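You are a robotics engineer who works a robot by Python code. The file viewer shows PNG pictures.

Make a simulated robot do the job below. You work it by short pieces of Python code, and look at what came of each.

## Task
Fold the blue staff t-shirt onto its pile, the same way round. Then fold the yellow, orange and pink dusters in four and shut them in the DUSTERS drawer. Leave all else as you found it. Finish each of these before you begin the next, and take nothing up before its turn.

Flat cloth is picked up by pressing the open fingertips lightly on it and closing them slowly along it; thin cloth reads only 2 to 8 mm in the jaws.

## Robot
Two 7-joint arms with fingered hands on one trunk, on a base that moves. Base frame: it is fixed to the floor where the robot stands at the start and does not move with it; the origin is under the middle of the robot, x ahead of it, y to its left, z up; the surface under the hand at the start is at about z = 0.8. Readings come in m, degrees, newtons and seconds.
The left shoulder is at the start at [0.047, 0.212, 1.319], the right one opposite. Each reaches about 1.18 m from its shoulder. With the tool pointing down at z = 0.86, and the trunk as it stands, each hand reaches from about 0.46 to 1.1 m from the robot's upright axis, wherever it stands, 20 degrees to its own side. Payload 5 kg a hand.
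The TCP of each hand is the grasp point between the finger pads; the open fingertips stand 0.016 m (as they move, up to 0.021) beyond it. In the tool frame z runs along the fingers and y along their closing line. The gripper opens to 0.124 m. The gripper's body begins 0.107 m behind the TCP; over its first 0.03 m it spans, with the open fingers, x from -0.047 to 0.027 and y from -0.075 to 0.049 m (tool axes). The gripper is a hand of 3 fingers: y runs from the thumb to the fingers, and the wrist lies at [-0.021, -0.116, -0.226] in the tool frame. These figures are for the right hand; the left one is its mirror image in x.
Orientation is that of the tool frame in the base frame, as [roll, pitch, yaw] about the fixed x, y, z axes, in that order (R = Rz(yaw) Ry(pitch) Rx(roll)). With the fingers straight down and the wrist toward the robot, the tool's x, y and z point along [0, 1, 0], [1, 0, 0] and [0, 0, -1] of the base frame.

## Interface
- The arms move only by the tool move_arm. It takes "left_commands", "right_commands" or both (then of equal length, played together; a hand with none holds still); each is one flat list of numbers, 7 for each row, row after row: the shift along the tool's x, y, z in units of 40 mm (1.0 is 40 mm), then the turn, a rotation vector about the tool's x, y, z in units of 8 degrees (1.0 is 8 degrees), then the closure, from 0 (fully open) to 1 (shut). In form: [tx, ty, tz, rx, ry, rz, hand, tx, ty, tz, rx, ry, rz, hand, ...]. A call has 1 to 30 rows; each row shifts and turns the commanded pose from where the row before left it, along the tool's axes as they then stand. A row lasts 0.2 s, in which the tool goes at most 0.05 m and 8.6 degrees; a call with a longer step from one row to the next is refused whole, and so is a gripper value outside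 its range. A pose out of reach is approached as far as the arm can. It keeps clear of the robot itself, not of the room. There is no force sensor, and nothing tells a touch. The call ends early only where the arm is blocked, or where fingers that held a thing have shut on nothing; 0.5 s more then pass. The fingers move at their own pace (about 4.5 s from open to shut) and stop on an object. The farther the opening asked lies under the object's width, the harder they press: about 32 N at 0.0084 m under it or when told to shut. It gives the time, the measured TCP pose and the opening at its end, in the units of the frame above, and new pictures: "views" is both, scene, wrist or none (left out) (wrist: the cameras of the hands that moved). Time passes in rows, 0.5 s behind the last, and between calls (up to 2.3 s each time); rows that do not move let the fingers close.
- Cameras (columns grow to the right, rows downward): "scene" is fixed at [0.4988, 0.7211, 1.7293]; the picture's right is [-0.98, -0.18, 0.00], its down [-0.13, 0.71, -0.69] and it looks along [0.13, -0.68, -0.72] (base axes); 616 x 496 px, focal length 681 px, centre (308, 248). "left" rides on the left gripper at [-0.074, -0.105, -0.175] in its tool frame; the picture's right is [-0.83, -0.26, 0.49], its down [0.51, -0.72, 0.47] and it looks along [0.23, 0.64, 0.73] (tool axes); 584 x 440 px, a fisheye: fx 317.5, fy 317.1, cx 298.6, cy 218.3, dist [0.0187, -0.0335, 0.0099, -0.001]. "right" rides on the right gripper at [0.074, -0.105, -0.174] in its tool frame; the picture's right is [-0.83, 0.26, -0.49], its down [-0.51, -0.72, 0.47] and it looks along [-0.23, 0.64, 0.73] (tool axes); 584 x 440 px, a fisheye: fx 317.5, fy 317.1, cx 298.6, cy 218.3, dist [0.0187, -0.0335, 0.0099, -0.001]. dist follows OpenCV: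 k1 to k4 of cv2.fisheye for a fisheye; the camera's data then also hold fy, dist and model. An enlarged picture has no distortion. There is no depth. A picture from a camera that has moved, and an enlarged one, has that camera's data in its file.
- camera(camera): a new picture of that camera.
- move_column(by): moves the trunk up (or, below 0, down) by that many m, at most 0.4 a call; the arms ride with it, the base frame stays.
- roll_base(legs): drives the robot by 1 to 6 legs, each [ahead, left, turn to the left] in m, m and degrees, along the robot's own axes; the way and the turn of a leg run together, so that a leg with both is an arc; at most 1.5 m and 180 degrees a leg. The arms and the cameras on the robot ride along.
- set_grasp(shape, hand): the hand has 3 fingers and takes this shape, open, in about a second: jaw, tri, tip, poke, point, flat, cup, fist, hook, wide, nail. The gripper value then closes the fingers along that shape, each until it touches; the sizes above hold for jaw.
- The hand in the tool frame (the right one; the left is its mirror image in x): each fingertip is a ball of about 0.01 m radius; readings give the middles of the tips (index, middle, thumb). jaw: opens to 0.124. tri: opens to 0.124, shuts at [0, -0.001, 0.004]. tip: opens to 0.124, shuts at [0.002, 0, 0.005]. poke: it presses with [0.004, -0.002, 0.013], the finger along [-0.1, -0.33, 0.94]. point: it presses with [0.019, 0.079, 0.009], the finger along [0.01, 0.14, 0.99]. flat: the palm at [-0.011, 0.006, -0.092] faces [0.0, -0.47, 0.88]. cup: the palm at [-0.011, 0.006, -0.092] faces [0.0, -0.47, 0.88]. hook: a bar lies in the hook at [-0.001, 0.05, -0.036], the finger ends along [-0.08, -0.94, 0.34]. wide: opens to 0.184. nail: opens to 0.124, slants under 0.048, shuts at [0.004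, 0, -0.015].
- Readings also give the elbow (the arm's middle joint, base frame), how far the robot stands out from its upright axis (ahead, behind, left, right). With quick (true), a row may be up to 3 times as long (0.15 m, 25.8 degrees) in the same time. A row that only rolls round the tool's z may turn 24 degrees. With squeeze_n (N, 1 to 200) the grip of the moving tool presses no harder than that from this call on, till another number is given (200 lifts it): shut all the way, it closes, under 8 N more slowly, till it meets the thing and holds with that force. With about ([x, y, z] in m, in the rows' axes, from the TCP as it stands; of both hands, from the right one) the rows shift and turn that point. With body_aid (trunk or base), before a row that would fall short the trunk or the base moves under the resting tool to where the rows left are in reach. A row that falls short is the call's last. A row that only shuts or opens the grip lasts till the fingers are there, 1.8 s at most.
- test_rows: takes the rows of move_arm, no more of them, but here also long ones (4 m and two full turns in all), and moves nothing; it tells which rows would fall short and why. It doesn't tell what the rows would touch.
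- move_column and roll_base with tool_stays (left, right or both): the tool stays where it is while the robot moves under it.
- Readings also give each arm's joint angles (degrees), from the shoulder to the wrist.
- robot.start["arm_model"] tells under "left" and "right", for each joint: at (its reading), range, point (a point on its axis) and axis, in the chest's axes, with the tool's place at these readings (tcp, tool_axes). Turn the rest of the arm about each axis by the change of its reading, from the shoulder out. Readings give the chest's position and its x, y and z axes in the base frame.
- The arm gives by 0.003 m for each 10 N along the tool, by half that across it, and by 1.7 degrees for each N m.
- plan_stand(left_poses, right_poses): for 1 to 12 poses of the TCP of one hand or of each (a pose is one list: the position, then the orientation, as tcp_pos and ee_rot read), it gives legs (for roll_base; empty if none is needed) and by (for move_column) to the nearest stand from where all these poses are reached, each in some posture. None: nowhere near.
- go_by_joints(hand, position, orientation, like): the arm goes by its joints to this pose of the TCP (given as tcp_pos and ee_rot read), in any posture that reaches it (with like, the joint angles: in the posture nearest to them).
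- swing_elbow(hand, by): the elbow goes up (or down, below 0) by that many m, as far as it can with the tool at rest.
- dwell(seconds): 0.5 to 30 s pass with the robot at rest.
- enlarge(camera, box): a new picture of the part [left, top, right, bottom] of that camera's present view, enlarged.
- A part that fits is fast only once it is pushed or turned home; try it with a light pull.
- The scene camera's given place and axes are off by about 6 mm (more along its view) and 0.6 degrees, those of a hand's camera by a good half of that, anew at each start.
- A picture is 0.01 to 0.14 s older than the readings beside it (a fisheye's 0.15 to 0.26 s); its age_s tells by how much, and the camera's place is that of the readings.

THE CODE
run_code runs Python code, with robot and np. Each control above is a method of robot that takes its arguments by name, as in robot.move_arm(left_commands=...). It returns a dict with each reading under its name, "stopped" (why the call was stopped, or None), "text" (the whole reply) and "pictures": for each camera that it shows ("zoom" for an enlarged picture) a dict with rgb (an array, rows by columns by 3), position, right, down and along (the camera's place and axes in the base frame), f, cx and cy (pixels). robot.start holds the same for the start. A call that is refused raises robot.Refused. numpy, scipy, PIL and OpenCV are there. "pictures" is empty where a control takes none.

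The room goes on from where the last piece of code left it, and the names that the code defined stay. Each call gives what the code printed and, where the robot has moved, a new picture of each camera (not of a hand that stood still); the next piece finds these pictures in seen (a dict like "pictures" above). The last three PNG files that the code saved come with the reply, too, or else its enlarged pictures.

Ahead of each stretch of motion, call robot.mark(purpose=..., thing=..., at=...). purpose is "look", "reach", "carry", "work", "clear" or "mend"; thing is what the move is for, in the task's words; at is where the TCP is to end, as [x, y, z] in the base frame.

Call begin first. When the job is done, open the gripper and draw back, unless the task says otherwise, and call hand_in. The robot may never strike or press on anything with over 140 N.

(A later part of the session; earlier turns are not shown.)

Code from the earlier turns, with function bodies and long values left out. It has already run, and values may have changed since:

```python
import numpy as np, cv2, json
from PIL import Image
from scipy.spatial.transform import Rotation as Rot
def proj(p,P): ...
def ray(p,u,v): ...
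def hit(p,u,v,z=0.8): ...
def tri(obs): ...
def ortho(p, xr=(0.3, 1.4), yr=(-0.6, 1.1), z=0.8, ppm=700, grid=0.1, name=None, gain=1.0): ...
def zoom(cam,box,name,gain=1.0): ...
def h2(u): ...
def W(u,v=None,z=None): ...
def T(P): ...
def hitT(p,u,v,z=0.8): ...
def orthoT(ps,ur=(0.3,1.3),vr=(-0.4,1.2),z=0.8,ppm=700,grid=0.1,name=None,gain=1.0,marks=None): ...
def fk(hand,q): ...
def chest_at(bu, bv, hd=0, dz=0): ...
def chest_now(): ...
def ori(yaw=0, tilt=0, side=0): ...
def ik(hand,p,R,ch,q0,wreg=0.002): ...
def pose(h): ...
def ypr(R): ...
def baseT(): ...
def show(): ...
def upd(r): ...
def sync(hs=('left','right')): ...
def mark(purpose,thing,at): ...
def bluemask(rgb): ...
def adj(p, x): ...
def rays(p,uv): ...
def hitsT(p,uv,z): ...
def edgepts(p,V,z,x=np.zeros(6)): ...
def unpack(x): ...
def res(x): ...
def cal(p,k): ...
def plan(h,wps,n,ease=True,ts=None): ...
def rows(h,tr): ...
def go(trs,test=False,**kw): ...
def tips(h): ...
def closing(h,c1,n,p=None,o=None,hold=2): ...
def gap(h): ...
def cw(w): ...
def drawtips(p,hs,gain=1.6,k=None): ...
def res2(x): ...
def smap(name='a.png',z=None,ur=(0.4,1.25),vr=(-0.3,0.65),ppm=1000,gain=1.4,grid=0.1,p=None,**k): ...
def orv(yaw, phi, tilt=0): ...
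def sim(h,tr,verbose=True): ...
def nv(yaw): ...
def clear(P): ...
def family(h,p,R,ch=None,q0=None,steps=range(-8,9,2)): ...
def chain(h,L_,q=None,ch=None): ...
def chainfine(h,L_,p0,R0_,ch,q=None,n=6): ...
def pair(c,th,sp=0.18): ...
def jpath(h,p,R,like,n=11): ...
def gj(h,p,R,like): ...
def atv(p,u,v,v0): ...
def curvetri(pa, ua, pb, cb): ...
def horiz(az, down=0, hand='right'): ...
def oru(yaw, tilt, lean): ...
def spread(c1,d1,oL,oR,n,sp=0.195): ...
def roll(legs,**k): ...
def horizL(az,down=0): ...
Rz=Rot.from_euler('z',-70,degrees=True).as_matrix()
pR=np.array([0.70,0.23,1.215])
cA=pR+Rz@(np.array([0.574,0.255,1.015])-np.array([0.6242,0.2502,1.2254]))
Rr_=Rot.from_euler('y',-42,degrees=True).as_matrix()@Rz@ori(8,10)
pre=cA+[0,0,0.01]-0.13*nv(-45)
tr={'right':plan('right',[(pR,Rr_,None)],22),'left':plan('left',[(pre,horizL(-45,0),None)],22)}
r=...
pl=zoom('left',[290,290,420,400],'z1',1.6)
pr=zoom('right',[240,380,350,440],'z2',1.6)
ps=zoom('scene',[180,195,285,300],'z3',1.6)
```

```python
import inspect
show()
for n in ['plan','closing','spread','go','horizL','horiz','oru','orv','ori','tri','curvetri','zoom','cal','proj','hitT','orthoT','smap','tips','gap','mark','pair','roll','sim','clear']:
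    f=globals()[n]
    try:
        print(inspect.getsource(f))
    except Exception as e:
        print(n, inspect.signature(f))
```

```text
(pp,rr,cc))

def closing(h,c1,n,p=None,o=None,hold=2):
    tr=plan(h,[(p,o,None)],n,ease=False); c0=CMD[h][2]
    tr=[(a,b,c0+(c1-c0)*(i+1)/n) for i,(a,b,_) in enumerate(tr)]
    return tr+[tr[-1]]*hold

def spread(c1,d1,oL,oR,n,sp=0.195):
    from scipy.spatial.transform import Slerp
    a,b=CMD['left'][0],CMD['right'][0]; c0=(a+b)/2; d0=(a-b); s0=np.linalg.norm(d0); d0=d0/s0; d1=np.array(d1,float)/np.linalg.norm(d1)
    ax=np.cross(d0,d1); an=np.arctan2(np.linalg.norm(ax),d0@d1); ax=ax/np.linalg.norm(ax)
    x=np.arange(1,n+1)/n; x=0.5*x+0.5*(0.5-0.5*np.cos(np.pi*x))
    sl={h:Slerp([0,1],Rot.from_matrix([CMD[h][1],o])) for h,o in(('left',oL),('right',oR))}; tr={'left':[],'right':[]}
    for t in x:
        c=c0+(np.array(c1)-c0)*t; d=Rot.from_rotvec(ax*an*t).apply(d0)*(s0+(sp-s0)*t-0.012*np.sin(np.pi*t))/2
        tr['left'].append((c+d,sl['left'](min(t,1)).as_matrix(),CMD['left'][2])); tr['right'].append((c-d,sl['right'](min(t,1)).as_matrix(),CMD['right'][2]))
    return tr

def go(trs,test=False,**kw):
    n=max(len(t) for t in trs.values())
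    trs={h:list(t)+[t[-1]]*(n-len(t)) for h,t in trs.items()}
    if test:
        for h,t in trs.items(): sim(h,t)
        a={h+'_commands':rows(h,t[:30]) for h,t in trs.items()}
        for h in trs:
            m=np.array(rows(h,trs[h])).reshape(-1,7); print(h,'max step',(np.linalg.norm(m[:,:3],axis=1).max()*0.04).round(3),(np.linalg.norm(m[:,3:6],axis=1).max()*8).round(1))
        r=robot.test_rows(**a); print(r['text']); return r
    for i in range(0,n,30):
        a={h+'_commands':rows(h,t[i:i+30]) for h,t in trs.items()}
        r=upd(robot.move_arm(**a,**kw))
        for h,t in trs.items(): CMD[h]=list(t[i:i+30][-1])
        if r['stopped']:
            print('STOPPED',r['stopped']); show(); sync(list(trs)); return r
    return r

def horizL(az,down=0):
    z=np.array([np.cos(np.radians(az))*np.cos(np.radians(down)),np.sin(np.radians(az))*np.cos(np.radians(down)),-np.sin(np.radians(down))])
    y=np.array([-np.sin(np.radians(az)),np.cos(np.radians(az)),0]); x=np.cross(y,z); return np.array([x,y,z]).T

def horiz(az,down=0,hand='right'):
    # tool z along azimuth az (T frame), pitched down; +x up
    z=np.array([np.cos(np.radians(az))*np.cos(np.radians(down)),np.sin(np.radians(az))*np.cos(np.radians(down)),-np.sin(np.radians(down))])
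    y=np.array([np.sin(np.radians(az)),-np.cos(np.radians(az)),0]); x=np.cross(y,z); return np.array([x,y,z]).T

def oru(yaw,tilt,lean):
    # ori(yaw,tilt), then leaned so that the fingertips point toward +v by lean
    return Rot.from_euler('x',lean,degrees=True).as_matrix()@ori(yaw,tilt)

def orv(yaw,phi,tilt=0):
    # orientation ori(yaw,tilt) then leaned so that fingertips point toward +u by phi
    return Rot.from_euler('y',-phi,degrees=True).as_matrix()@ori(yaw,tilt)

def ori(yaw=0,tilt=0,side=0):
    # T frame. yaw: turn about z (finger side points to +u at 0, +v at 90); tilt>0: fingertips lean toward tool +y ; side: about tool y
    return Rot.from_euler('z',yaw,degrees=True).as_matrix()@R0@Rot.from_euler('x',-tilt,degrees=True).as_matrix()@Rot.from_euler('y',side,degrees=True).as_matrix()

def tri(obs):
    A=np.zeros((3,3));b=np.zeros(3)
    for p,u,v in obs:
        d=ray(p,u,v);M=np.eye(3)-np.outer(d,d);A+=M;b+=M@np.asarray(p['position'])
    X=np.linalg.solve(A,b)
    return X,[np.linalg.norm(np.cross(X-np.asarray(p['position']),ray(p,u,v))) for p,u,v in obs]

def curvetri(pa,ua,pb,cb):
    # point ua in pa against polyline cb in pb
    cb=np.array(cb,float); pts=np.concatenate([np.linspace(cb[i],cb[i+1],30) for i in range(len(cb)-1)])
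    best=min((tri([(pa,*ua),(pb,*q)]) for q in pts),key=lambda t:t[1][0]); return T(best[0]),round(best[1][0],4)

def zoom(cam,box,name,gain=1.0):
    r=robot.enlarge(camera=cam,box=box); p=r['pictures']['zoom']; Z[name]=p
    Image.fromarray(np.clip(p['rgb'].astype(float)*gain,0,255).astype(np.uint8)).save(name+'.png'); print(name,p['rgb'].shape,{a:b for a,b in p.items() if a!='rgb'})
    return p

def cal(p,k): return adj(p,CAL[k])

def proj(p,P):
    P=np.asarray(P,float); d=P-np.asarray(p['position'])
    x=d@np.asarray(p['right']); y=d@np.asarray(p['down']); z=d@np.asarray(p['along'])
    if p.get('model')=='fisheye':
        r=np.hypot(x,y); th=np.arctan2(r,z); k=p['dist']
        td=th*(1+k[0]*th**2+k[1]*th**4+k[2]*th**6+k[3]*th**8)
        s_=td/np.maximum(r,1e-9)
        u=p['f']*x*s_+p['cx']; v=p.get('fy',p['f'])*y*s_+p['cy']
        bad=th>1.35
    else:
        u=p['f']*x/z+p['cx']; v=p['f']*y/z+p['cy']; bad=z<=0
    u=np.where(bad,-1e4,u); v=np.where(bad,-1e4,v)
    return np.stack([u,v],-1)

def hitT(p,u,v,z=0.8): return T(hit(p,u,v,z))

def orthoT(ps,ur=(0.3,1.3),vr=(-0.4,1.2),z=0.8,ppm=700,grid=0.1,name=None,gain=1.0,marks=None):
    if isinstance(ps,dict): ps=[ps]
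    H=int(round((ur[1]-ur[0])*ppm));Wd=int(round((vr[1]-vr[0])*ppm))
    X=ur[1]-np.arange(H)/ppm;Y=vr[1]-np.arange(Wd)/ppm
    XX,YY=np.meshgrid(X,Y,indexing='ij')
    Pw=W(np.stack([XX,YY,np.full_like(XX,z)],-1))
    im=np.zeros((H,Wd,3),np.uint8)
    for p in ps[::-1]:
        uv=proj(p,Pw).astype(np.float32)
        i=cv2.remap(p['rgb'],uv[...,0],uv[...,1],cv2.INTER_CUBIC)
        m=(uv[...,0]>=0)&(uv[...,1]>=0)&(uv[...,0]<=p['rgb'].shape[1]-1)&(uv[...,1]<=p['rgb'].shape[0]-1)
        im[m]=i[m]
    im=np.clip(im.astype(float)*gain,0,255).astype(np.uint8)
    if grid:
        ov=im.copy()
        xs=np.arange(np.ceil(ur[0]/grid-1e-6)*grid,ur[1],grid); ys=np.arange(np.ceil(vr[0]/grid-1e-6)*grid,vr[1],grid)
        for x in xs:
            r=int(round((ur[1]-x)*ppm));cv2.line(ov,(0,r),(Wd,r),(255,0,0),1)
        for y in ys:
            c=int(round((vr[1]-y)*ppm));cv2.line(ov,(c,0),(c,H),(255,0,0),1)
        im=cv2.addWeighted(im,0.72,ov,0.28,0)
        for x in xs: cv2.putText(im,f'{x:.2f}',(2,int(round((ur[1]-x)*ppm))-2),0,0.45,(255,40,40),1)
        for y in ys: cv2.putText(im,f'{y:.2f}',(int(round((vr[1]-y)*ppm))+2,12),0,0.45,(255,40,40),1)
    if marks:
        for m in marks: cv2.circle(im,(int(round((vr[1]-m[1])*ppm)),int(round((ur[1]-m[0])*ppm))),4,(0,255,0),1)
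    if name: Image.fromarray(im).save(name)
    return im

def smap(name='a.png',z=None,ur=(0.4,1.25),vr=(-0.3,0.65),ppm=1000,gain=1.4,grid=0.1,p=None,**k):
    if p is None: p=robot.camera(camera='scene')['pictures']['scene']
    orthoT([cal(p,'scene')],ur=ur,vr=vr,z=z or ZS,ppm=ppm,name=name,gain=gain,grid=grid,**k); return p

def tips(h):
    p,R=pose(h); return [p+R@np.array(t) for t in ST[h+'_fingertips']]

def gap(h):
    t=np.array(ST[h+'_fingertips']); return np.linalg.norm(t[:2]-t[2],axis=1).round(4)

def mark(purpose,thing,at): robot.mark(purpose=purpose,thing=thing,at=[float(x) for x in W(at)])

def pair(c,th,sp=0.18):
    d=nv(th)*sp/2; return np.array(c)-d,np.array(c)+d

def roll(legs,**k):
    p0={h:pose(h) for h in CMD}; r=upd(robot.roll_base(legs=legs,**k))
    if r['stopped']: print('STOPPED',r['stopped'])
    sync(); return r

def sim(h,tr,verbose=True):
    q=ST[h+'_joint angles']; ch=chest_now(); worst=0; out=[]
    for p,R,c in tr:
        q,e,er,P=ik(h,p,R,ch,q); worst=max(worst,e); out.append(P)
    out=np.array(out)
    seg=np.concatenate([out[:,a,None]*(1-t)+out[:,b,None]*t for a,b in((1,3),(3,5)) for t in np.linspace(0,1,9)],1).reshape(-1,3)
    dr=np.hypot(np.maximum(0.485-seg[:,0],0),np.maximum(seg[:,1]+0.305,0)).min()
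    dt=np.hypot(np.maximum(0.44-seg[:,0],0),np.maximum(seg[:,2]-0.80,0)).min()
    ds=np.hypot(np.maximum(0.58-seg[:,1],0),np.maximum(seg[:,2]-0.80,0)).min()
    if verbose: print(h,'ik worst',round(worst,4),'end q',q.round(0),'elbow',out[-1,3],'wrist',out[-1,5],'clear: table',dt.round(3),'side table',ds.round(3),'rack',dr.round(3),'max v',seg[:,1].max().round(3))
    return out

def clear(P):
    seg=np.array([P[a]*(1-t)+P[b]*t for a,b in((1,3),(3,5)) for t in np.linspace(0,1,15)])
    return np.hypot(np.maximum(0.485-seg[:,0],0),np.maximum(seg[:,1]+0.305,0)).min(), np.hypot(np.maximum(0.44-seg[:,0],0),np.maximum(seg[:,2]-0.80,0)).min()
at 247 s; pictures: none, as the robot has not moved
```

```python
show()
L=cal(pl,'left'); S=cal(ps,'scene')
X,e=tri([(L,293,340),(S,414,255)]); print('A',T(X).round(4),e)
for uv in [(205,302),(165,245),(115,188)]:
    print('lower',uv,curvetri(L,uv,S,[(414,255),(370,297),(320,302),(280,320),(255,345)]))
for uv in [(310,308),(370,300),(405,262),(480,243)]:
    print('side',uv,curvetri(L,uv,S,[(414,255),(408,240),(402,192),(398,150),(395,100)]))
Image.fromarray(pl['rgb']).save('a.png'); Image.fromarray(ps['rgb']).save('b.png'); Image.fromarray(robot.camera(camera='left')['pictures']['left']['rgb']).save('c.png')
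```

```text
t 243.6 stopped None base [-0.097  0.159  1.6  ] chest z 1.3243
left: T[0.5957, 0.3706, 1.014] ori[ 44.8  -0.1 -90. ] w=0.0312 elbow[-0.06   0.551  0.873] q=[14.5, 22.6, -6.8, 119.1, 2.2, -21.3, 109.9] dev(mm)[ 0.3 -0.2 -0.6] [-0.1  0.1 -0.2]
right: T[0.7007, 0.2299, 1.215] ori[-75.4  26.2  41.3] w=0.0 elbow[0.34  0.035 1.042] q=[70.2, -5.9, -45.7, 94.7, -47.9, -115.2, 91.0] dev(mm)[ 0.7 -0.1  0. ] [-0.1 -0.2  0. ]
A [0.651 0.255 1.009] [np.float64(0.0012282185637234897), np.float64(0.0012282185637232637)]
lower (205, 302) (array([0.669, 0.262, 0.988]), np.float64(0.0001))
lower (165, 245) (array([0.686, 0.271, 0.981]), np.float64(0.0001))
lower (115, 188) (array([0.692, 0.286, 0.977]), np.float64(0.0022))
side (310, 308) (array([0.646, 0.262, 1.018]), np.float64(0.0017))
side (370, 300) (array([0.649, 0.258, 1.029]), np.float64(0.0001))
side (405, 262) (array([0.645, 0.265, 1.042]), np.float64(0.0001))
side (480, 243) (array([0.649, 0.26 , 1.057]), np.float64(0.0))
at 247 s; pictures: a.png, b.png, c.png
```

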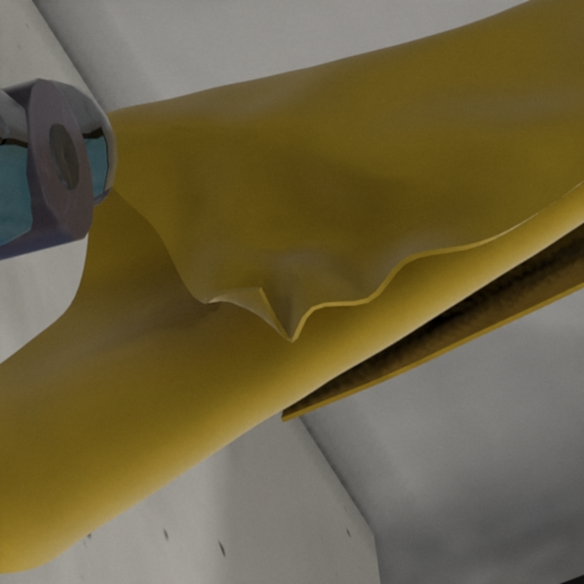

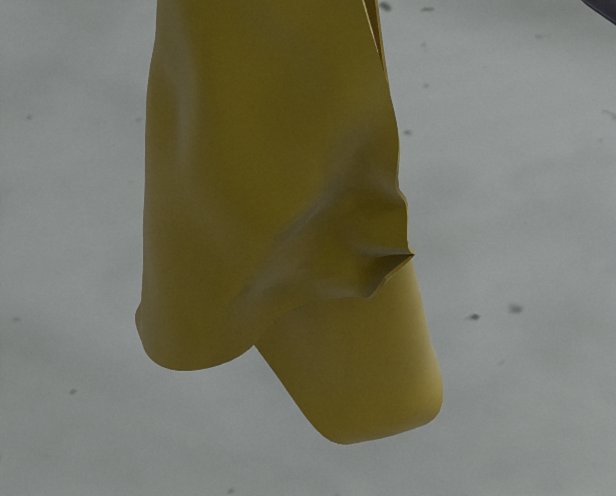

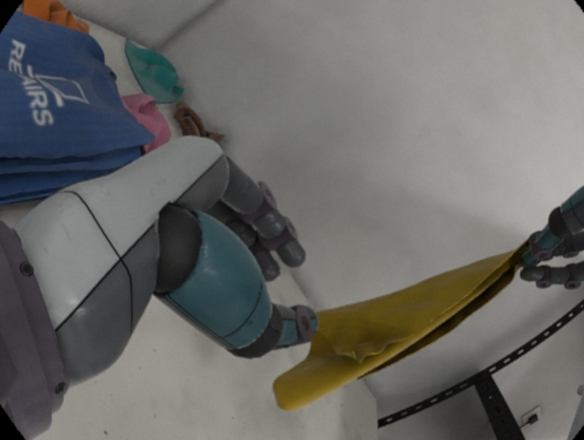

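```python
R_=cal(pr,'right')
print(T(np.array(R_['position'])), T(np.array(L['position'])))
for P in [(0.651,0.255,1.009),(0.669,0.262,0.988),(0.686,0.271,0.981),(0.692,0.286,0.977),(0.649,0.26,1.057)]:
    print(P,proj(R_,W(P)).round())
for uv in [(60,545),(170,480),(285,410),(430,315),(584,222)]:
    print('lobe',uv,curvetri(L,uv,S,[(380,50),(398,150),(415,265),(435,340),(442,400),(420,428)]))
Image.fromarray(pr['rgb']).save('a.png')
p=robot.camera(camera='right')['pictures']['right']; Image.fromarray(p['rgb']).save('b.png')
p=robot.camera(camera='scene')['pictures']['scene']; Image.fromarray(p['rgb']).save('c.png')
```

```text
[0.598 0.38  1.33 ] [0.397 0.421 1.093]
(0.651, 0.255, 1.009) [535. 790.]
(0.669, 0.262, 0.988) [425. 830.]
(0.686, 0.271, 0.981) [320. 842.]
(0.692, 0.286, 0.977) [247. 929.]
(0.649, 0.26, 1.057) [536. 663.]
lobe (60, 545) (array([0.664, 0.222, 0.92 ]), np.float64(0.0))
lobe (170, 480) (array([0.666, 0.225, 0.956]), np.float64(0.0))
lobe (285, 410) (array([0.666, 0.23 , 0.992]), np.float64(0.0))
lobe (430, 315) (array([0.661, 0.24 , 1.037]), np.float64(0.0001))
lobe (584, 222) (array([0.66 , 0.247, 1.078]), np.float64(0.0001))
at 247 s; pictures: a.png, b.png, c.png
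```

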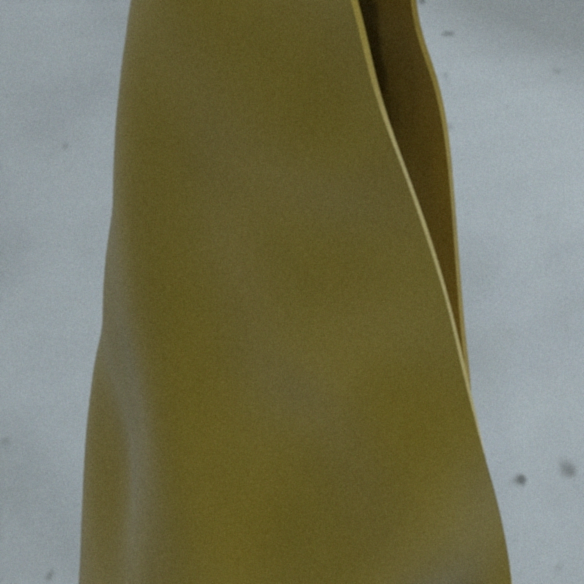

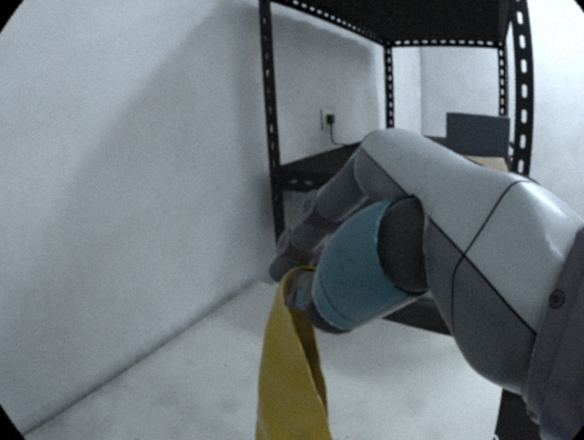

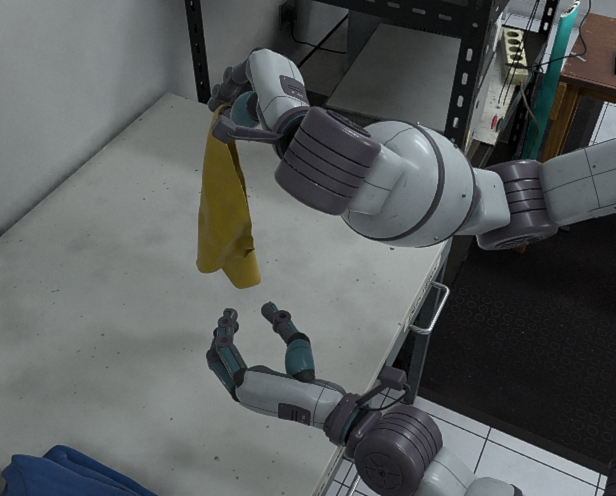

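```python
for az in (-10,0):
    o=horizL(az,-15)
    d=np.array([np.cos(np.radians(17)),np.sin(np.radians(17)),0]); nrm=np.array([-d[1],d[0],0])
    G=np.array([0.672,0.264,1.015])+nrm*0.012
    pre=G-d*0.055-np.array([0,0,0.005])
    tr=plan('left',[((0.585,0.30,1.008),horizL(az-12,-10),cw(0.028)),(pre,o,cw(0.028))],12)
    print(az,G,pre); r=go({'left':tr+plan('left',[(G,o,None)],1)[-1:]},test=True)
```

```text
-10 [0.668 0.275 1.015] [0.616 0.259 1.01 ]
left ik worst 0.0377 end q [ 19. -14.  -9. 102. -94. -32. 169.] elbow [-0.016  0.248  0.856] wrist [0.42  0.207 0.927] clear: table 0.128 side table 0.085 rack 0.507 max v 0.523
left max step 0.055 4.0
left hand would fall short: row 10, 11, 12, 13 (row 10: joint 7 at its end (1 is at the shoulder); short by 0.004 m and 1.0 degrees; another posture of the arm reaches the last pose; with body_aid the robot looks for a place from which the rows are in reach)
left fingertips at the last pose, as now bent (base frame): [[0.732, 0.102, 1.024], [0.738, 0.099, 1.001], [0.71, 0.056, 1.015]]
0 [0.668 0.275 1.015] [0.616 0.259 1.01 ]
left ik worst 0.0502 end q [ 27.   3. -29.  98. -84. -65. 169.] elbow [0.045 0.382 0.849] wrist [0.432 0.179 0.922] clear: table 0.122 side table 0.086 rack 0.475 max v 0.52
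left max step 0.055 5.0
left hand would fall short: row 11, 12, 13 (row 11: joint 7 at its end (1 is at the shoulder); short by 0.015 m and 3.0 degrees; another posture of the arm reaches the last pose; with body_aid the robot looks for a place from which the rows are in reach)
left fingertips at the last pose, as now bent (base frame): [[0.729, 0.104, 1.024], [0.734, 0.102, 1.002], [0.715, 0.054, 1.016]]
at 247 s; pictures: scene
```

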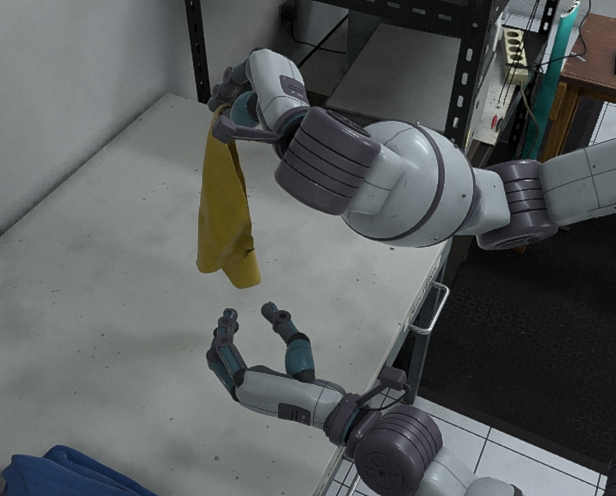

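```python
print([ (j['range']) for j in robot.start['arm_model']['left']['joints']] if 'joints' in robot.start['arm_model']['left'] else robot.start['arm_model']['left'])
d=np.array([np.cos(np.radians(17)),np.sin(np.radians(17)),0]); nrm=np.array([-d[1],d[0],0])
G=np.array([0.672,0.264,1.015])+nrm*0.012
pre=G-d*0.05-np.array([0,0,0.003])
for az,dn,rl in ((-20,0,0),(-15,0,0),(-10,0,0),(-20,-10,0),(-10,0,15),(-10,-10,15),(-5,0,20),(-10,0,-15)):
    o=horizL(az,dn)@Rot.from_euler('z',rl,degrees=True).as_matrix()
    tr=plan('left',[((0.59,0.30,1.012),None,cw(0.028)),(pre,o,cw(0.028)),(G,o,None)],16)
    r=robot.test_rows(left_commands=rows('left',tr)); print(az,dn,rl,r['text'][:150].replace('\n',' | ')); sim('left',tr)
```

```text
{'at': [36.89, 26.47, -9.96, 114.4, 21.32, -89.7, 19.42], 'range': [[-66.0, 170.0], [-23.0, 147.0], [-147.0, 147.0], [2.0, 144.0], [-164.0, 164.0], [-115.0, 115.0], [-172.0, 172.0]], 'point': [[0.02, 0.1279, 0.0], [0.02, 0.2117, 0.0], [0.0971, 0.2757, -0.1028], [0.307, 0.4194, -0.3235], [0.4129, 0.3857, -0.2291], [0.5743, 0.2881, 0.0045], [0.6197, 0.2879, -0.0265]], 'axis': [[0.0, -1.0, 0.0], [0.7998, 0.0, 0.6002], [-0.5373, -0.4458, 0.716], [0.1252, -0.8817, -0.455], [-0.5375, 0.3251, -0.778], [-0.1865, -0.9457, -0.2663], [-0.8252, 0.0036, 0.5649]], 'slides': [False, False, False, False, False, False, False], 'tcp': [0.756, 0.2655, -0.1721], 'tool_axes': [[-0.0014, 1.0, -0.0085], [0.9477, 0.004, 0.319], [0.3191, -0.0076, -0.9477]]}
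-20 0 0 every row is in reach | left fingertips at the last pose, as now bent (base frame): [[0.738, 0.097, 1.023], [0.738, 0.097, 1.0], [0.706, 0.057, 1.015]]
left ik worst 0.0002 end q [ 20. -18.  -4. 110. -50. -25. 119.] elbow [-0.006  0.222  0.865] wrist [0.417 0.244 0.994] clear: table 0.193 side table 0.08 rack 0.546 max v 0.539
-15 0 0 left hand would fall short: row 13, 14, 16 (row 13: the arm would meet the other arm; short by 0.008 m and 1.0 degrees; another posture of the arm rea
left ik worst 0.0001 end q [ 20. -19.  -6. 109. -64. -28. 131.] elbow [-0.004  0.216  0.867] wrist [0.421 0.222 0.994] clear: table 0.192 side table 0.08 rack 0.524 max v 0.538
-10 0 0 left hand would fall short: row 12, 13, 14, 15, 16 (row 12: the arm would meet the other arm; short by 0.006 m and 4.0 degrees; another posture of the
left ik worst 0.0002 end q [ 21. -19.  -8. 107. -75. -33. 140.] elbow [0.001 0.211 0.869] wrist [0.426 0.201 0.994] clear: table 0.19 side table 0.08 rack 0.502 max v 0.537
-20 -10 0 every row is in reach | left fingertips at the last pose, as now bent (base frame): [[0.737, 0.098, 1.024], [0.74, 0.096, 1.001], [0.706, 0.058, 1.015]]
left ik worst 0.0002 end q [ 20. -18.  -2. 105. -78. -15. 152.] elbow [-0.01   0.219  0.865] wrist [0.424 0.241 0.955] clear: table 0.156 side table 0.08 rack 0.543 max v 0.538
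-10 0 15 left hand would fall short: row 13, 14 (row 13: the arm would meet the other arm; short by 0.007 m and 3.0 degrees; another posture of the arm reaches
left ik worst 0.0 end q [ 20. -20.  -5. 105. -95. -25. 147.] elbow [-0.005  0.209  0.869] wrist [0.428 0.21  0.964] clear: table 0.165 side table 0.081 rack 0.511 max v 0.536
-10 -10 15 every row is in reach | left fingertips at the last pose, as now bent (base frame): [[0.731, 0.099, 1.029], [0.737, 0.102, 1.008], [0.712, 0.056, 1.008]
left ik worst 0.0001 end q [ 26.   2. -24.  99. -95. -48. 169.] elbow [0.037 0.374 0.847] wrist [0.44  0.208 0.926] clear: table 0.126 side table 0.081 rack 0.507 max v 0.535
-5 0 20 left hand would fall short: row 12, 13, 14, 15, 16 (row 12: the arm would meet the other arm; short by 0.006 m and 5.0 degrees; another posture of the
left ik worst 0.0001 end q [  21.  -19.   -7.  102. -106.  -31.  153.] elbow [0.001 0.215 0.868] wrist [0.435 0.194 0.955] clear: table 0.155 side table 0.081 rack 0.494 max v 0.535
-10 0 -15 left hand would fall short: row 11, 12, 13, 14, 15, 16 (row 11: the arm would meet the other arm; short by 0.005 m and 3.0 degrees; the last pose is i
left ik worst 0.0 end q [ 22. -19.  -9. 110. -60. -42. 139.] elbow [0.011 0.212 0.87 ] wrist [0.426 0.199 1.024] clear: table 0.211 side table 0.081 rack 0.501 max v 0.536
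at 247 s; pictures: scene
```

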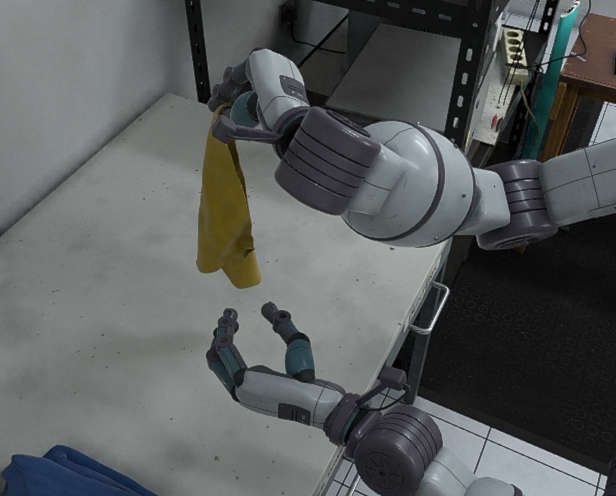

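```python
oA=horizL(-20,-6)
G=np.array([0.674,0.265,1.014])+nrm*0.008
pre=G-d*0.05
tr=plan('left',[((0.598,0.305,1.013),horizL(-28,-4),cw(0.034)),(pre,oA,cw(0.034))],10)
r=go({'left':tr},test=True)
if 'short' not in r['text']:
    mark('reach','yellow duster',G)
    go({'left':tr}); show(); print(np.round(tips('left'),3))
    pl=zoom('left',[230,200,430,400],'a',1.3); ps=zoom('scene',[180,200,330,330],'b',1.3)
```

```text
left ik worst 0.0 end q [ 14. -20.  -5. 112. -67. -18. 137.] elbow [-0.055  0.204  0.868] wrist [0.376 0.225 0.969] clear: table 0.181 side table 0.084 rack 0.541 max v 0.525
left max step 0.016 3.5
every row is in reach
left fingertips at the last pose, as now bent (base frame): [[0.689, 0.094, 1.022], [0.691, 0.092, 0.999], [0.659, 0.053, 1.014]]
t 249.2 stopped None base [-0.097  0.159  1.6  ] chest z 1.3245
left: T[0.6245, 0.2584, 1.0131] ori[ 70.   -0.1 -95.9] w=0.0342 elbow[-0.055  0.182  0.877] q=[13.5, -23.0, -3.3, 112.1, -64.1, -14.9, 131.8] dev(mm)[ 0.6  0.4 -0.9] [-0.1  0.1 -0. ]
right: T[0.7009, 0.23, 1.215] ori[-75.4  26.2  41.3] w=0.0 elbow[0.34  0.034 1.042] q=[70.1, -5.8, -45.7, 94.7, -47.9, -115.1, 91.0] dev(mm)[ 0.9 -0.   0. ] [-0.1 -0.2  0. ]
[[0.637 0.283 1.022]
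 [0.64  0.282 0.999]
 [0.617 0.231 1.013]]
a (584, 584, 3) {'position': array([0.463, 0.097, 1.069]), 'right': array([ 0.176, -0.448,  0.876]), 'down': array([-0.003, -0.891, -0.455]), 'along': array([ 0.984,  0.078, -0.158]), 'f': 777.1, 'cx': 194.0, 'cy': 47.4, 'age_s': 0.224}
b (496, 616, 3) {'position': array([0.499, 0.721, 1.729]), 'right': array([-0.983, -0.185,  0.   ]), 'down': array([-0.133,  0.709, -0.692]), 'along': array([ 0.128, -0.68 , -0.722]), 'f': 2599.7, 'cx': 510.2, 'cy': 183.1, 'age_s': 0.029}
at 250 s; pictures: scene, left, a.png, b.png
```

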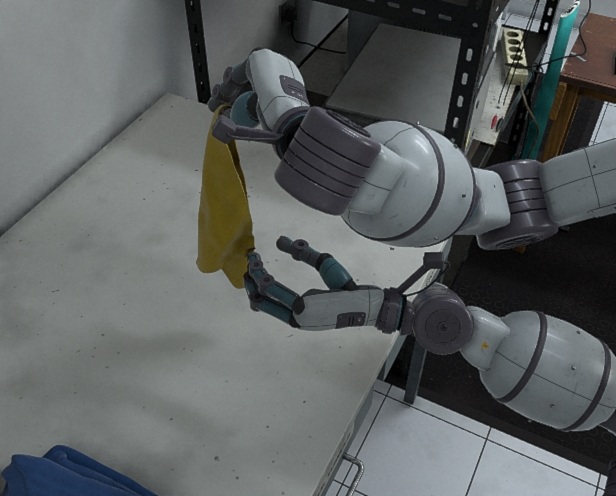

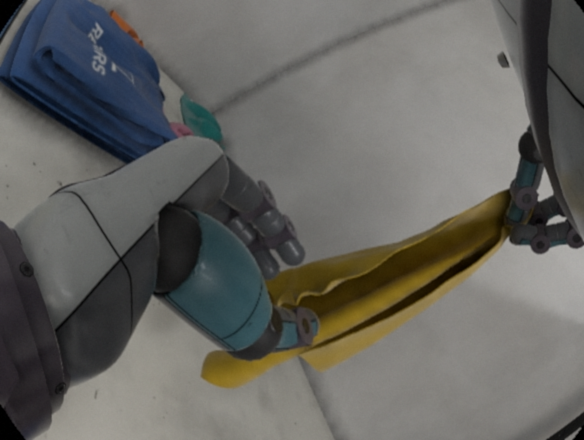

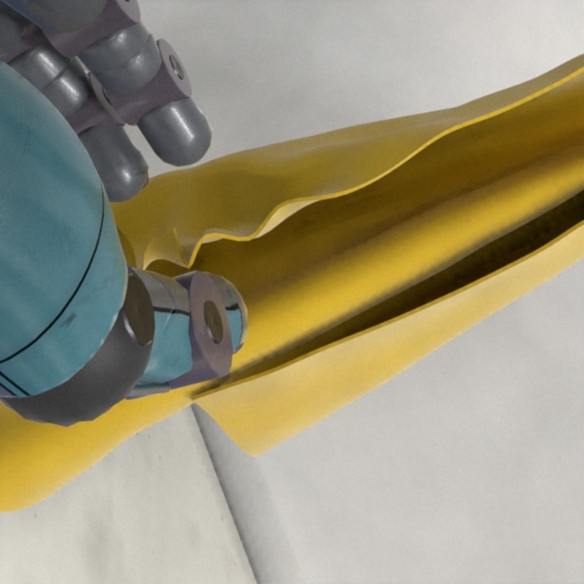

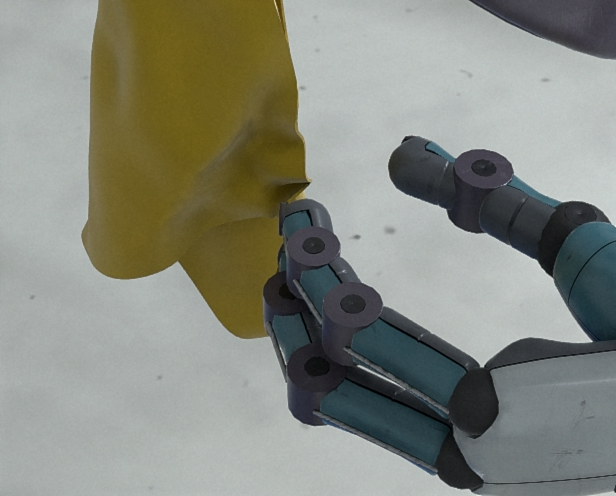

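```python
L2=cal(pl,'left'); S2=cal(ps,'scene')
for a,b in (((293,340),(189,266)),((310,308),(205,236)),((370,300),(252,236)),((405,262),(282,206)),((282,418),(256,456)),((262,289),(174,229))):
    X,e=tri([(L,*a),(L2,*b)]); print(T(X),np.round(e,4))
X,e=tri([(L,293,340),(L2,189,266),(S2,310,182)]); print('A',T(X),np.round(e,4))
def draw(p,pts,name,gain=1.3,r=0.01):
    im=np.clip(p['rgb'].astype(float)*gain,0,255).astype(np.uint8).copy()
    for P,col in pts:
        uv=proj(p,W(P)); dist=np.linalg.norm(W(P)-np.array(p['position']))
        cv2.circle(im,(int(uv[0]),int(uv[1])),int(p['f']*r/dist),col,1)
    Image.fromarray(im).save(name)
t0=np.array(tips('left')); sh=G-pose('left')[0]
pts=[(t,(0,255,0)) for t in t0]+[(t+sh*0.6,(0,0,255)) for t in t0]+[(t+sh,(255,0,0)) for t in t0]
draw(L2,pts,'a.png'); draw(S2,pts,'b.png'); print(t0+sh)
```

```text
[0.662 0.248 1.003] [0.002 0.002]
[0.661 0.254 1.012] [0.001 0.001]
[0.664 0.248 1.025] [0.001 0.001]
[0.665 0.253 1.037] [0.001 0.001]
[0.73  0.183 0.972] [0.006 0.006]
[0.665 0.261 1.002] [0.002 0.002]
A [0.655 0.249 1.005] [0.004 0.002 0.002]
[[0.684 0.297 1.023]
 [0.688 0.296 1.   ]
 [0.664 0.245 1.014]]
at 250 s; pictures: a.png, b.png
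```

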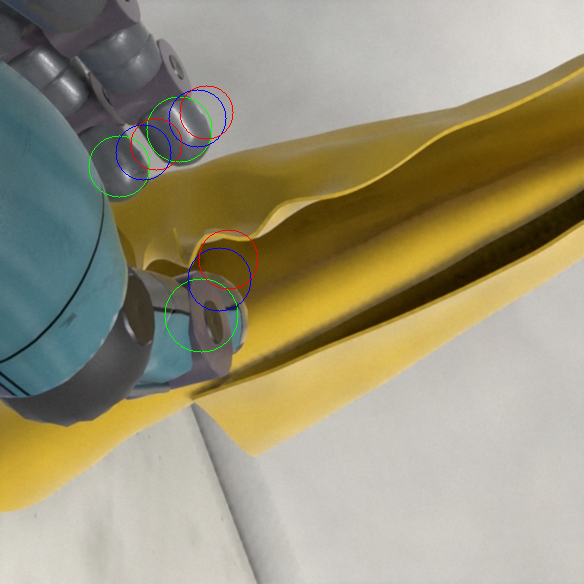

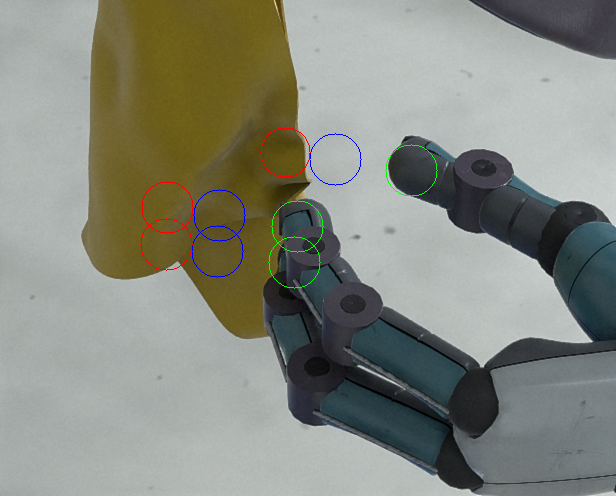

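```python
G=np.array([0.682,0.268,1.011])
tr=plan('left',[((0.662,0.262,1.012),oA,None),(G,oA,None)],8)
r=go({'left':tr},test=True)
if 'short' not in r['text']:
    mark('reach','yellow duster',G)
    go({'left':tr}); show(); print(np.round(tips('left'),3))
    pl=zoom('left',[230,200,430,400],'a',1.3); ps=zoom('scene',[160,190,310,320],'b',1.3)
```

```text
left ik worst 0.0001 end q [ 21. -19.  -3. 105. -67. -18. 138.] elbow [0.002 0.214 0.868] wrist [0.434 0.235 0.966] clear: table 0.165 side table 0.368 rack 0.539 max v 0.371
left max step 0.009 0.0
every row is in reach
left fingertips at the last pose, as now bent (base frame): [[0.749, 0.089, 1.019], [0.751, 0.087, 0.997], [0.716, 0.045, 1.011]]
t 252.2 stopped None base [-0.097  0.159  1.6  ] chest z 1.3238
left: T[0.6824, 0.2681, 1.0103] ori[ 70.   -0.1 -95.9] w=0.0342 elbow[0.007 0.272 0.852] q=[22.0, -11.4, -9.0, 105.0, -68.5, -25.5, 146.2] dev(mm)[ 0.4  0.1 -0.7] [-0.1  0.1 -0. ]
right: T[0.701, 0.2295, 1.2146] ori[-75.4  26.2  41.3] w=0.0 elbow[0.34  0.034 1.041] q=[70.3, -5.9, -45.7, 94.7, -47.9, -115.2, 90.9] dev(mm)[ 1.  -0.5 -0.4] [-0.1 -0.2  0. ]
[[0.695 0.292 1.019]
 [0.698 0.291 0.996]
 [0.675 0.24  1.01 ]]
a (584, 584, 3) {'position': array([0.521, 0.09 , 1.067]), 'right': array([ 0.176, -0.448,  0.876]), 'down': array([-0.002, -0.89 , -0.455]), 'along': array([ 0.984,  0.078, -0.158]), 'f': 777.1, 'cx': 194.0, 'cy': 47.4, 'age_s': 0.22}
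b (496, 616, 3) {'position': array([0.499, 0.721, 1.729]), 'right': array([-0.983, -0.185,  0.   ]), 'down': array([-0.133,  0.709, -0.692]), 'along': array([ 0.128, -0.68 , -0.722]), 'f': 2599.7, 'cx': 586.5, 'cy': 221.3, 'age_s': 0.022}
at 253 s; pictures: scene, left, a.png, b.png
```

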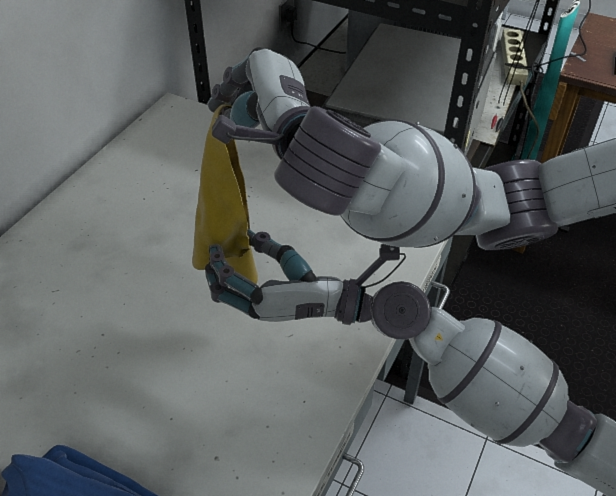

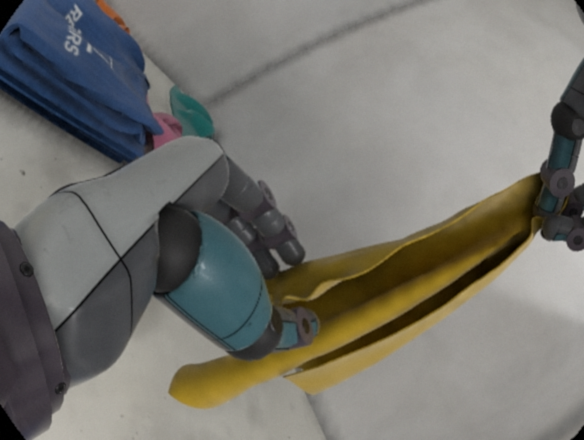

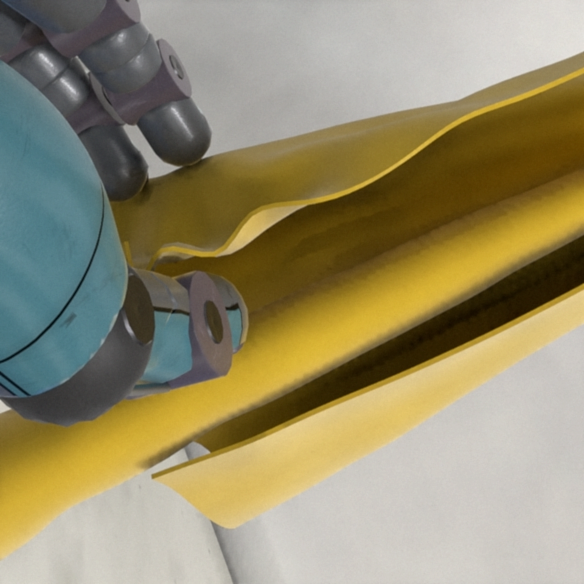

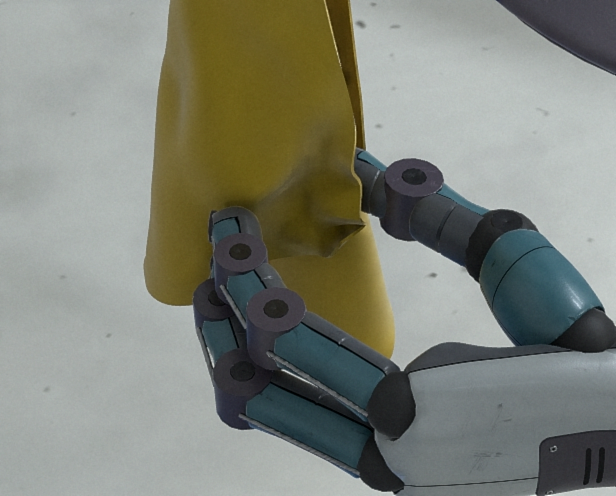

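```python
G2=G+np.array([0.002,-0.003,0])
mark('reach','yellow duster',G2)
go({'left':closing('left',1.0,8,p=G2,hold=3)}); show(); print(gap('left'),gap('right'))
pl=zoom('left',[230,200,430,400],'a',1.3); ps=zoom('scene',[160,190,310,320],'b',1.3)
```

```text
t 256.8 stopped None base [-0.097  0.159  1.6  ] chest z 1.3243
left: T[0.6844, 0.2649, 1.0107] ori[ 70.1  -0.  -95.8] w=0.0037 elbow[0.028 0.353 0.846] q=[24.8, -1.1, -18.1, 104.6, -67.9, -36.5, 154.6] dev(mm)[ 0.4 -0.1 -0.3] [0.  0.2 0.1]
right: T[0.7009, 0.2296, 1.215] ori[-75.4  26.2  41.3] w=0.0 elbow[0.34  0.034 1.042] q=[70.2, -5.9, -45.7, 94.7, -47.9, -115.1, 91.0] dev(mm)[ 0.9 -0.4  0. ] [-0.1 -0.2  0. ]
[0.018 0.018] [0.015 0.017]
a (584, 584, 3) {'position': array([0.523, 0.087, 1.067]), 'right': array([ 0.177, -0.449,  0.875]), 'down': array([-0.002, -0.89 , -0.456]), 'along': array([ 0.984,  0.079, -0.159]), 'f': 777.1, 'cx': 194.0, 'cy': 47.4, 'age_s': 0.223}
b (496, 616, 3) {'position': array([0.499, 0.721, 1.729]), 'right': array([-0.983, -0.185,  0.   ]), 'down': array([-0.133,  0.709, -0.692]), 'along': array([ 0.128, -0.68 , -0.722]), 'f': 2599.7, 'cx': 586.5, 'cy': 221.3, 'age_s': 0.038}
at 258 s; pictures: scene, left, a.png, b.png
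```

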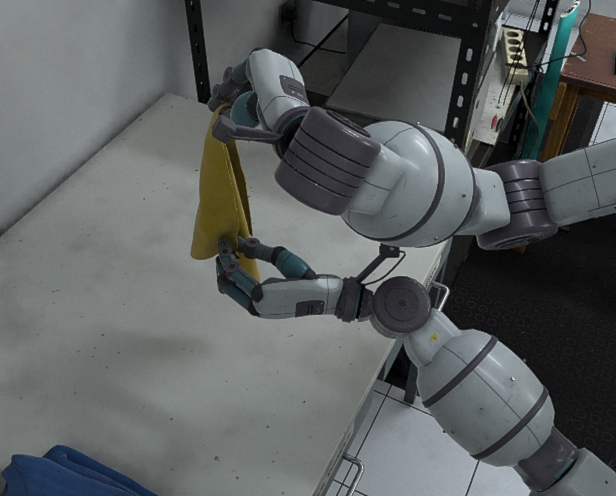

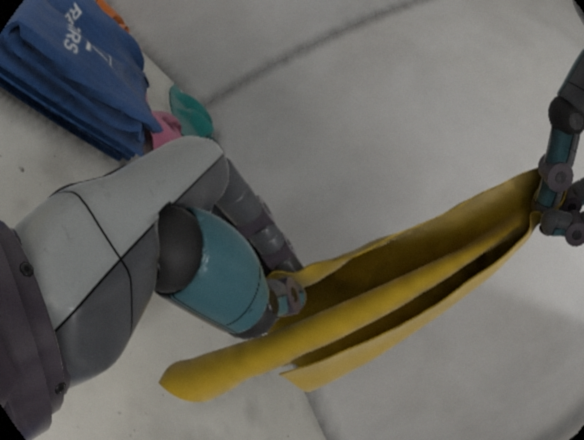

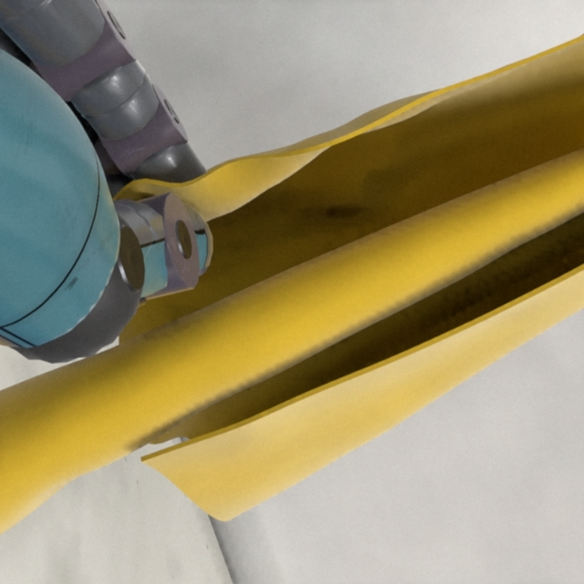

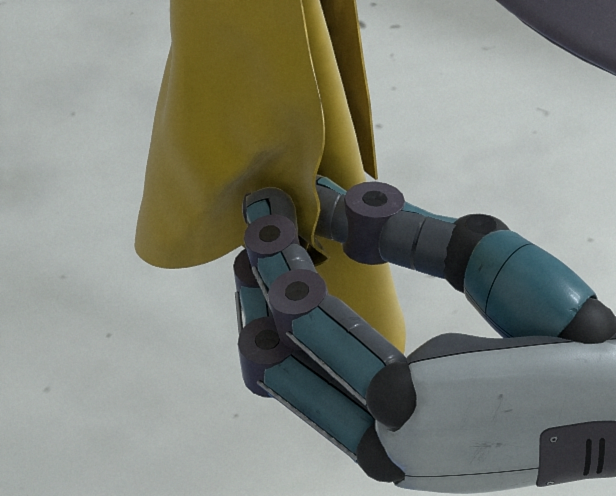

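```python
oL=oru(-5,18,-22); oR=oru(5,18,22)
trs=spread((0.62,0.22,1.11),(0,1,0),oL,oR,24,0.218)
r=go(trs,test=True)
for h in trs:
    o=sim(h,trs[h],verbose=False); print(h,[np.round(clear(P),2).tolist() for P in o[::4]])
print([round(float(np.linalg.norm(a[0]-b[0])),3) for a,b in zip(trs['left'],trs['right'])])
```

```text
left ik worst 0.0 end q [ 71.  57. -52. 123.  38. -57.  69.] elbow [0.17  0.765 1.161] wrist [0.443 0.43  1.262] clear: table 0.164 side table 0.091 rack 0.548 max v 0.765
right ik worst 0.0001 end q [ 50.  23. -22. 125.  21. -83.  47.] elbow [ 0.221 -0.218  0.953] wrist [0.443 0.01  1.262] clear: table 0.228 side table 0.529 rack 0.25 max v 0.346
left max step 0.007 4.8
right max step 0.01 3.7
every row is in reach
left fingertips at the last pose, as now bent (base frame): [[0.697, 0.137, 1.112], [0.699, 0.155, 1.105], [0.683, 0.147, 1.107]]
right fingertips at the last pose, as now bent (base frame): [[0.637, -0.055, 1.113], [0.633, -0.08, 1.103], [0.626, -0.065, 1.108]]
left [[0.55, 0.16], [0.6, 0.19], [0.65, 0.23], [0.7, 0.29], [0.73, 0.36], [0.74, 0.41]]
right [[0.39, 0.25], [0.36, 0.24], [0.32, 0.23], [0.29, 0.23], [0.28, 0.24], [0.26, 0.26]]
[0.207, 0.206, 0.205, 0.205, 0.204, 0.203, 0.202, 0.201, 0.201, 0.2, 0.2, 0.201, 0.202, 0.203, 0.204, 0.205, 0.207, 0.209, 0.211, 0.212, 0.214, 0.216, 0.217, 0.218]
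at 258 s; pictures: scene
```

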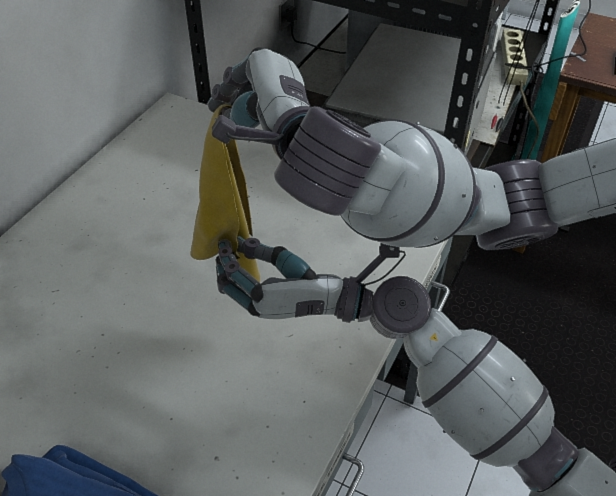

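```python
mark('work','yellow duster',(0.62,0.33,1.11))
go(trs); show(); print(gap('left'),gap('right'))
```

```text
t 263.0 stopped None base [-0.097  0.159  1.6  ] chest z 1.3244
left: T[0.6204, 0.3292, 1.1107] ori[  2.2  18.5 -23. ] w=0.0032 elbow[0.171 0.765 1.164] q=[71.6, 57.2, -52.6, 122.6, 38.3, -56.6, 69.0] dev(mm)[0.4 0.2 0.7] [ 0.2 -0.  -0.1]
right: T[0.6209, 0.1097, 1.1105] ori[-2.4 18.5 23. ] w=0.0 elbow[ 0.229 -0.252  0.977] q=[52.4, 27.7, -26.6, 124.5, 22.8, -80.8, 51.6] dev(mm)[ 0.9 -1.3  0.5] [-0.2 -0.  -0.1]
[0.017 0.017] [0.016 0.018]
at 263 s; pictures: scene, right, left
```

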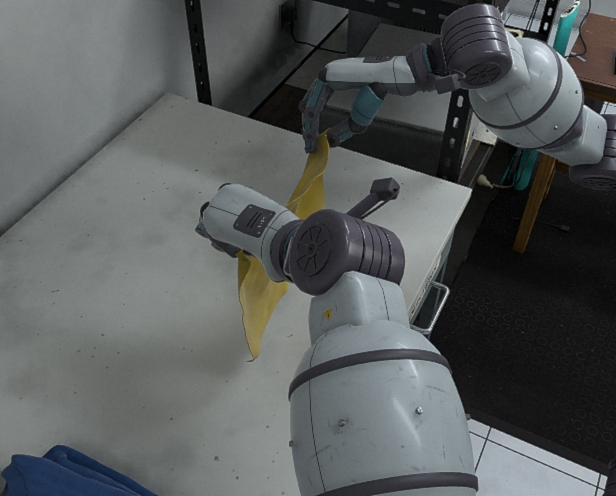

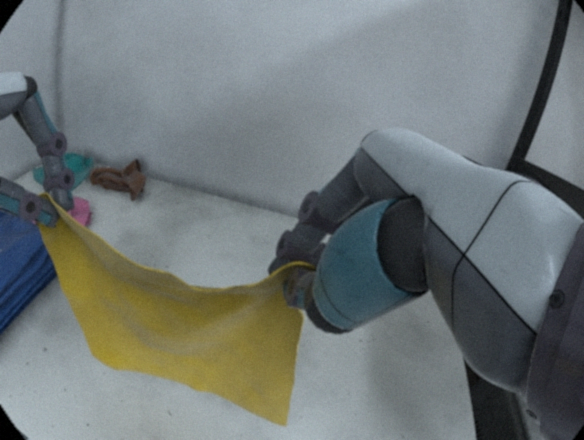

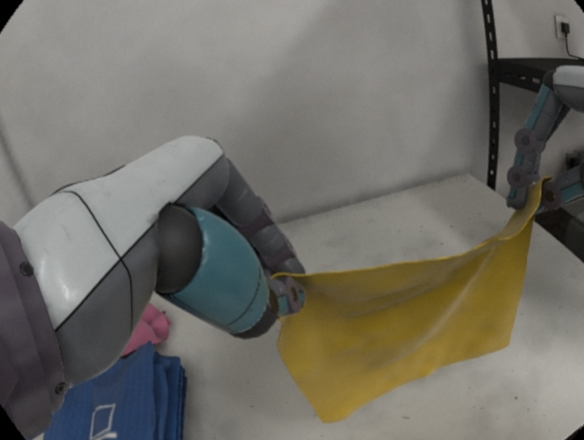

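```python
pl=zoom('left',[260,150,560,440],'a',1.3); pr=zoom('right',[20,160,330,440],'b',1.2); ps=zoom('scene',[200,220,350,380],'c',1.2)
```

```text
a (584, 584, 3) {'position': array([0.532, 0.184, 1.258]), 'right': array([-0.428, -0.88 , -0.203]), 'down': array([-0.405,  0.388, -0.828]), 'along': array([ 0.808, -0.273, -0.522]), 'f': 362.0, 'cx': 52.9, 'cy': 118.7, 'age_s': 0.236}
b (584, 584, 3) {'position': array([ 0.476, -0.016,  1.256]), 'right': array([-0.103, -0.973,  0.206]), 'down': array([-0.549, -0.117, -0.828]), 'along': array([ 0.83 , -0.199, -0.522]), 'f': 243.2, 'cx': 521.2, 'cy': 62.4, 'age_s': 0.232}
c (496, 616, 3) {'position': array([0.499, 0.721, 1.729]), 'right': array([-0.983, -0.185,  0.   ]), 'down': array([-0.133,  0.709, -0.692]), 'along': array([ 0.128, -0.68 , -0.722]), 'f': 2112.3, 'cx': 410.3, 'cy': 86.8, 'age_s': 0.039}
at 264 s; pictures: a.png, b.png, c.png
```

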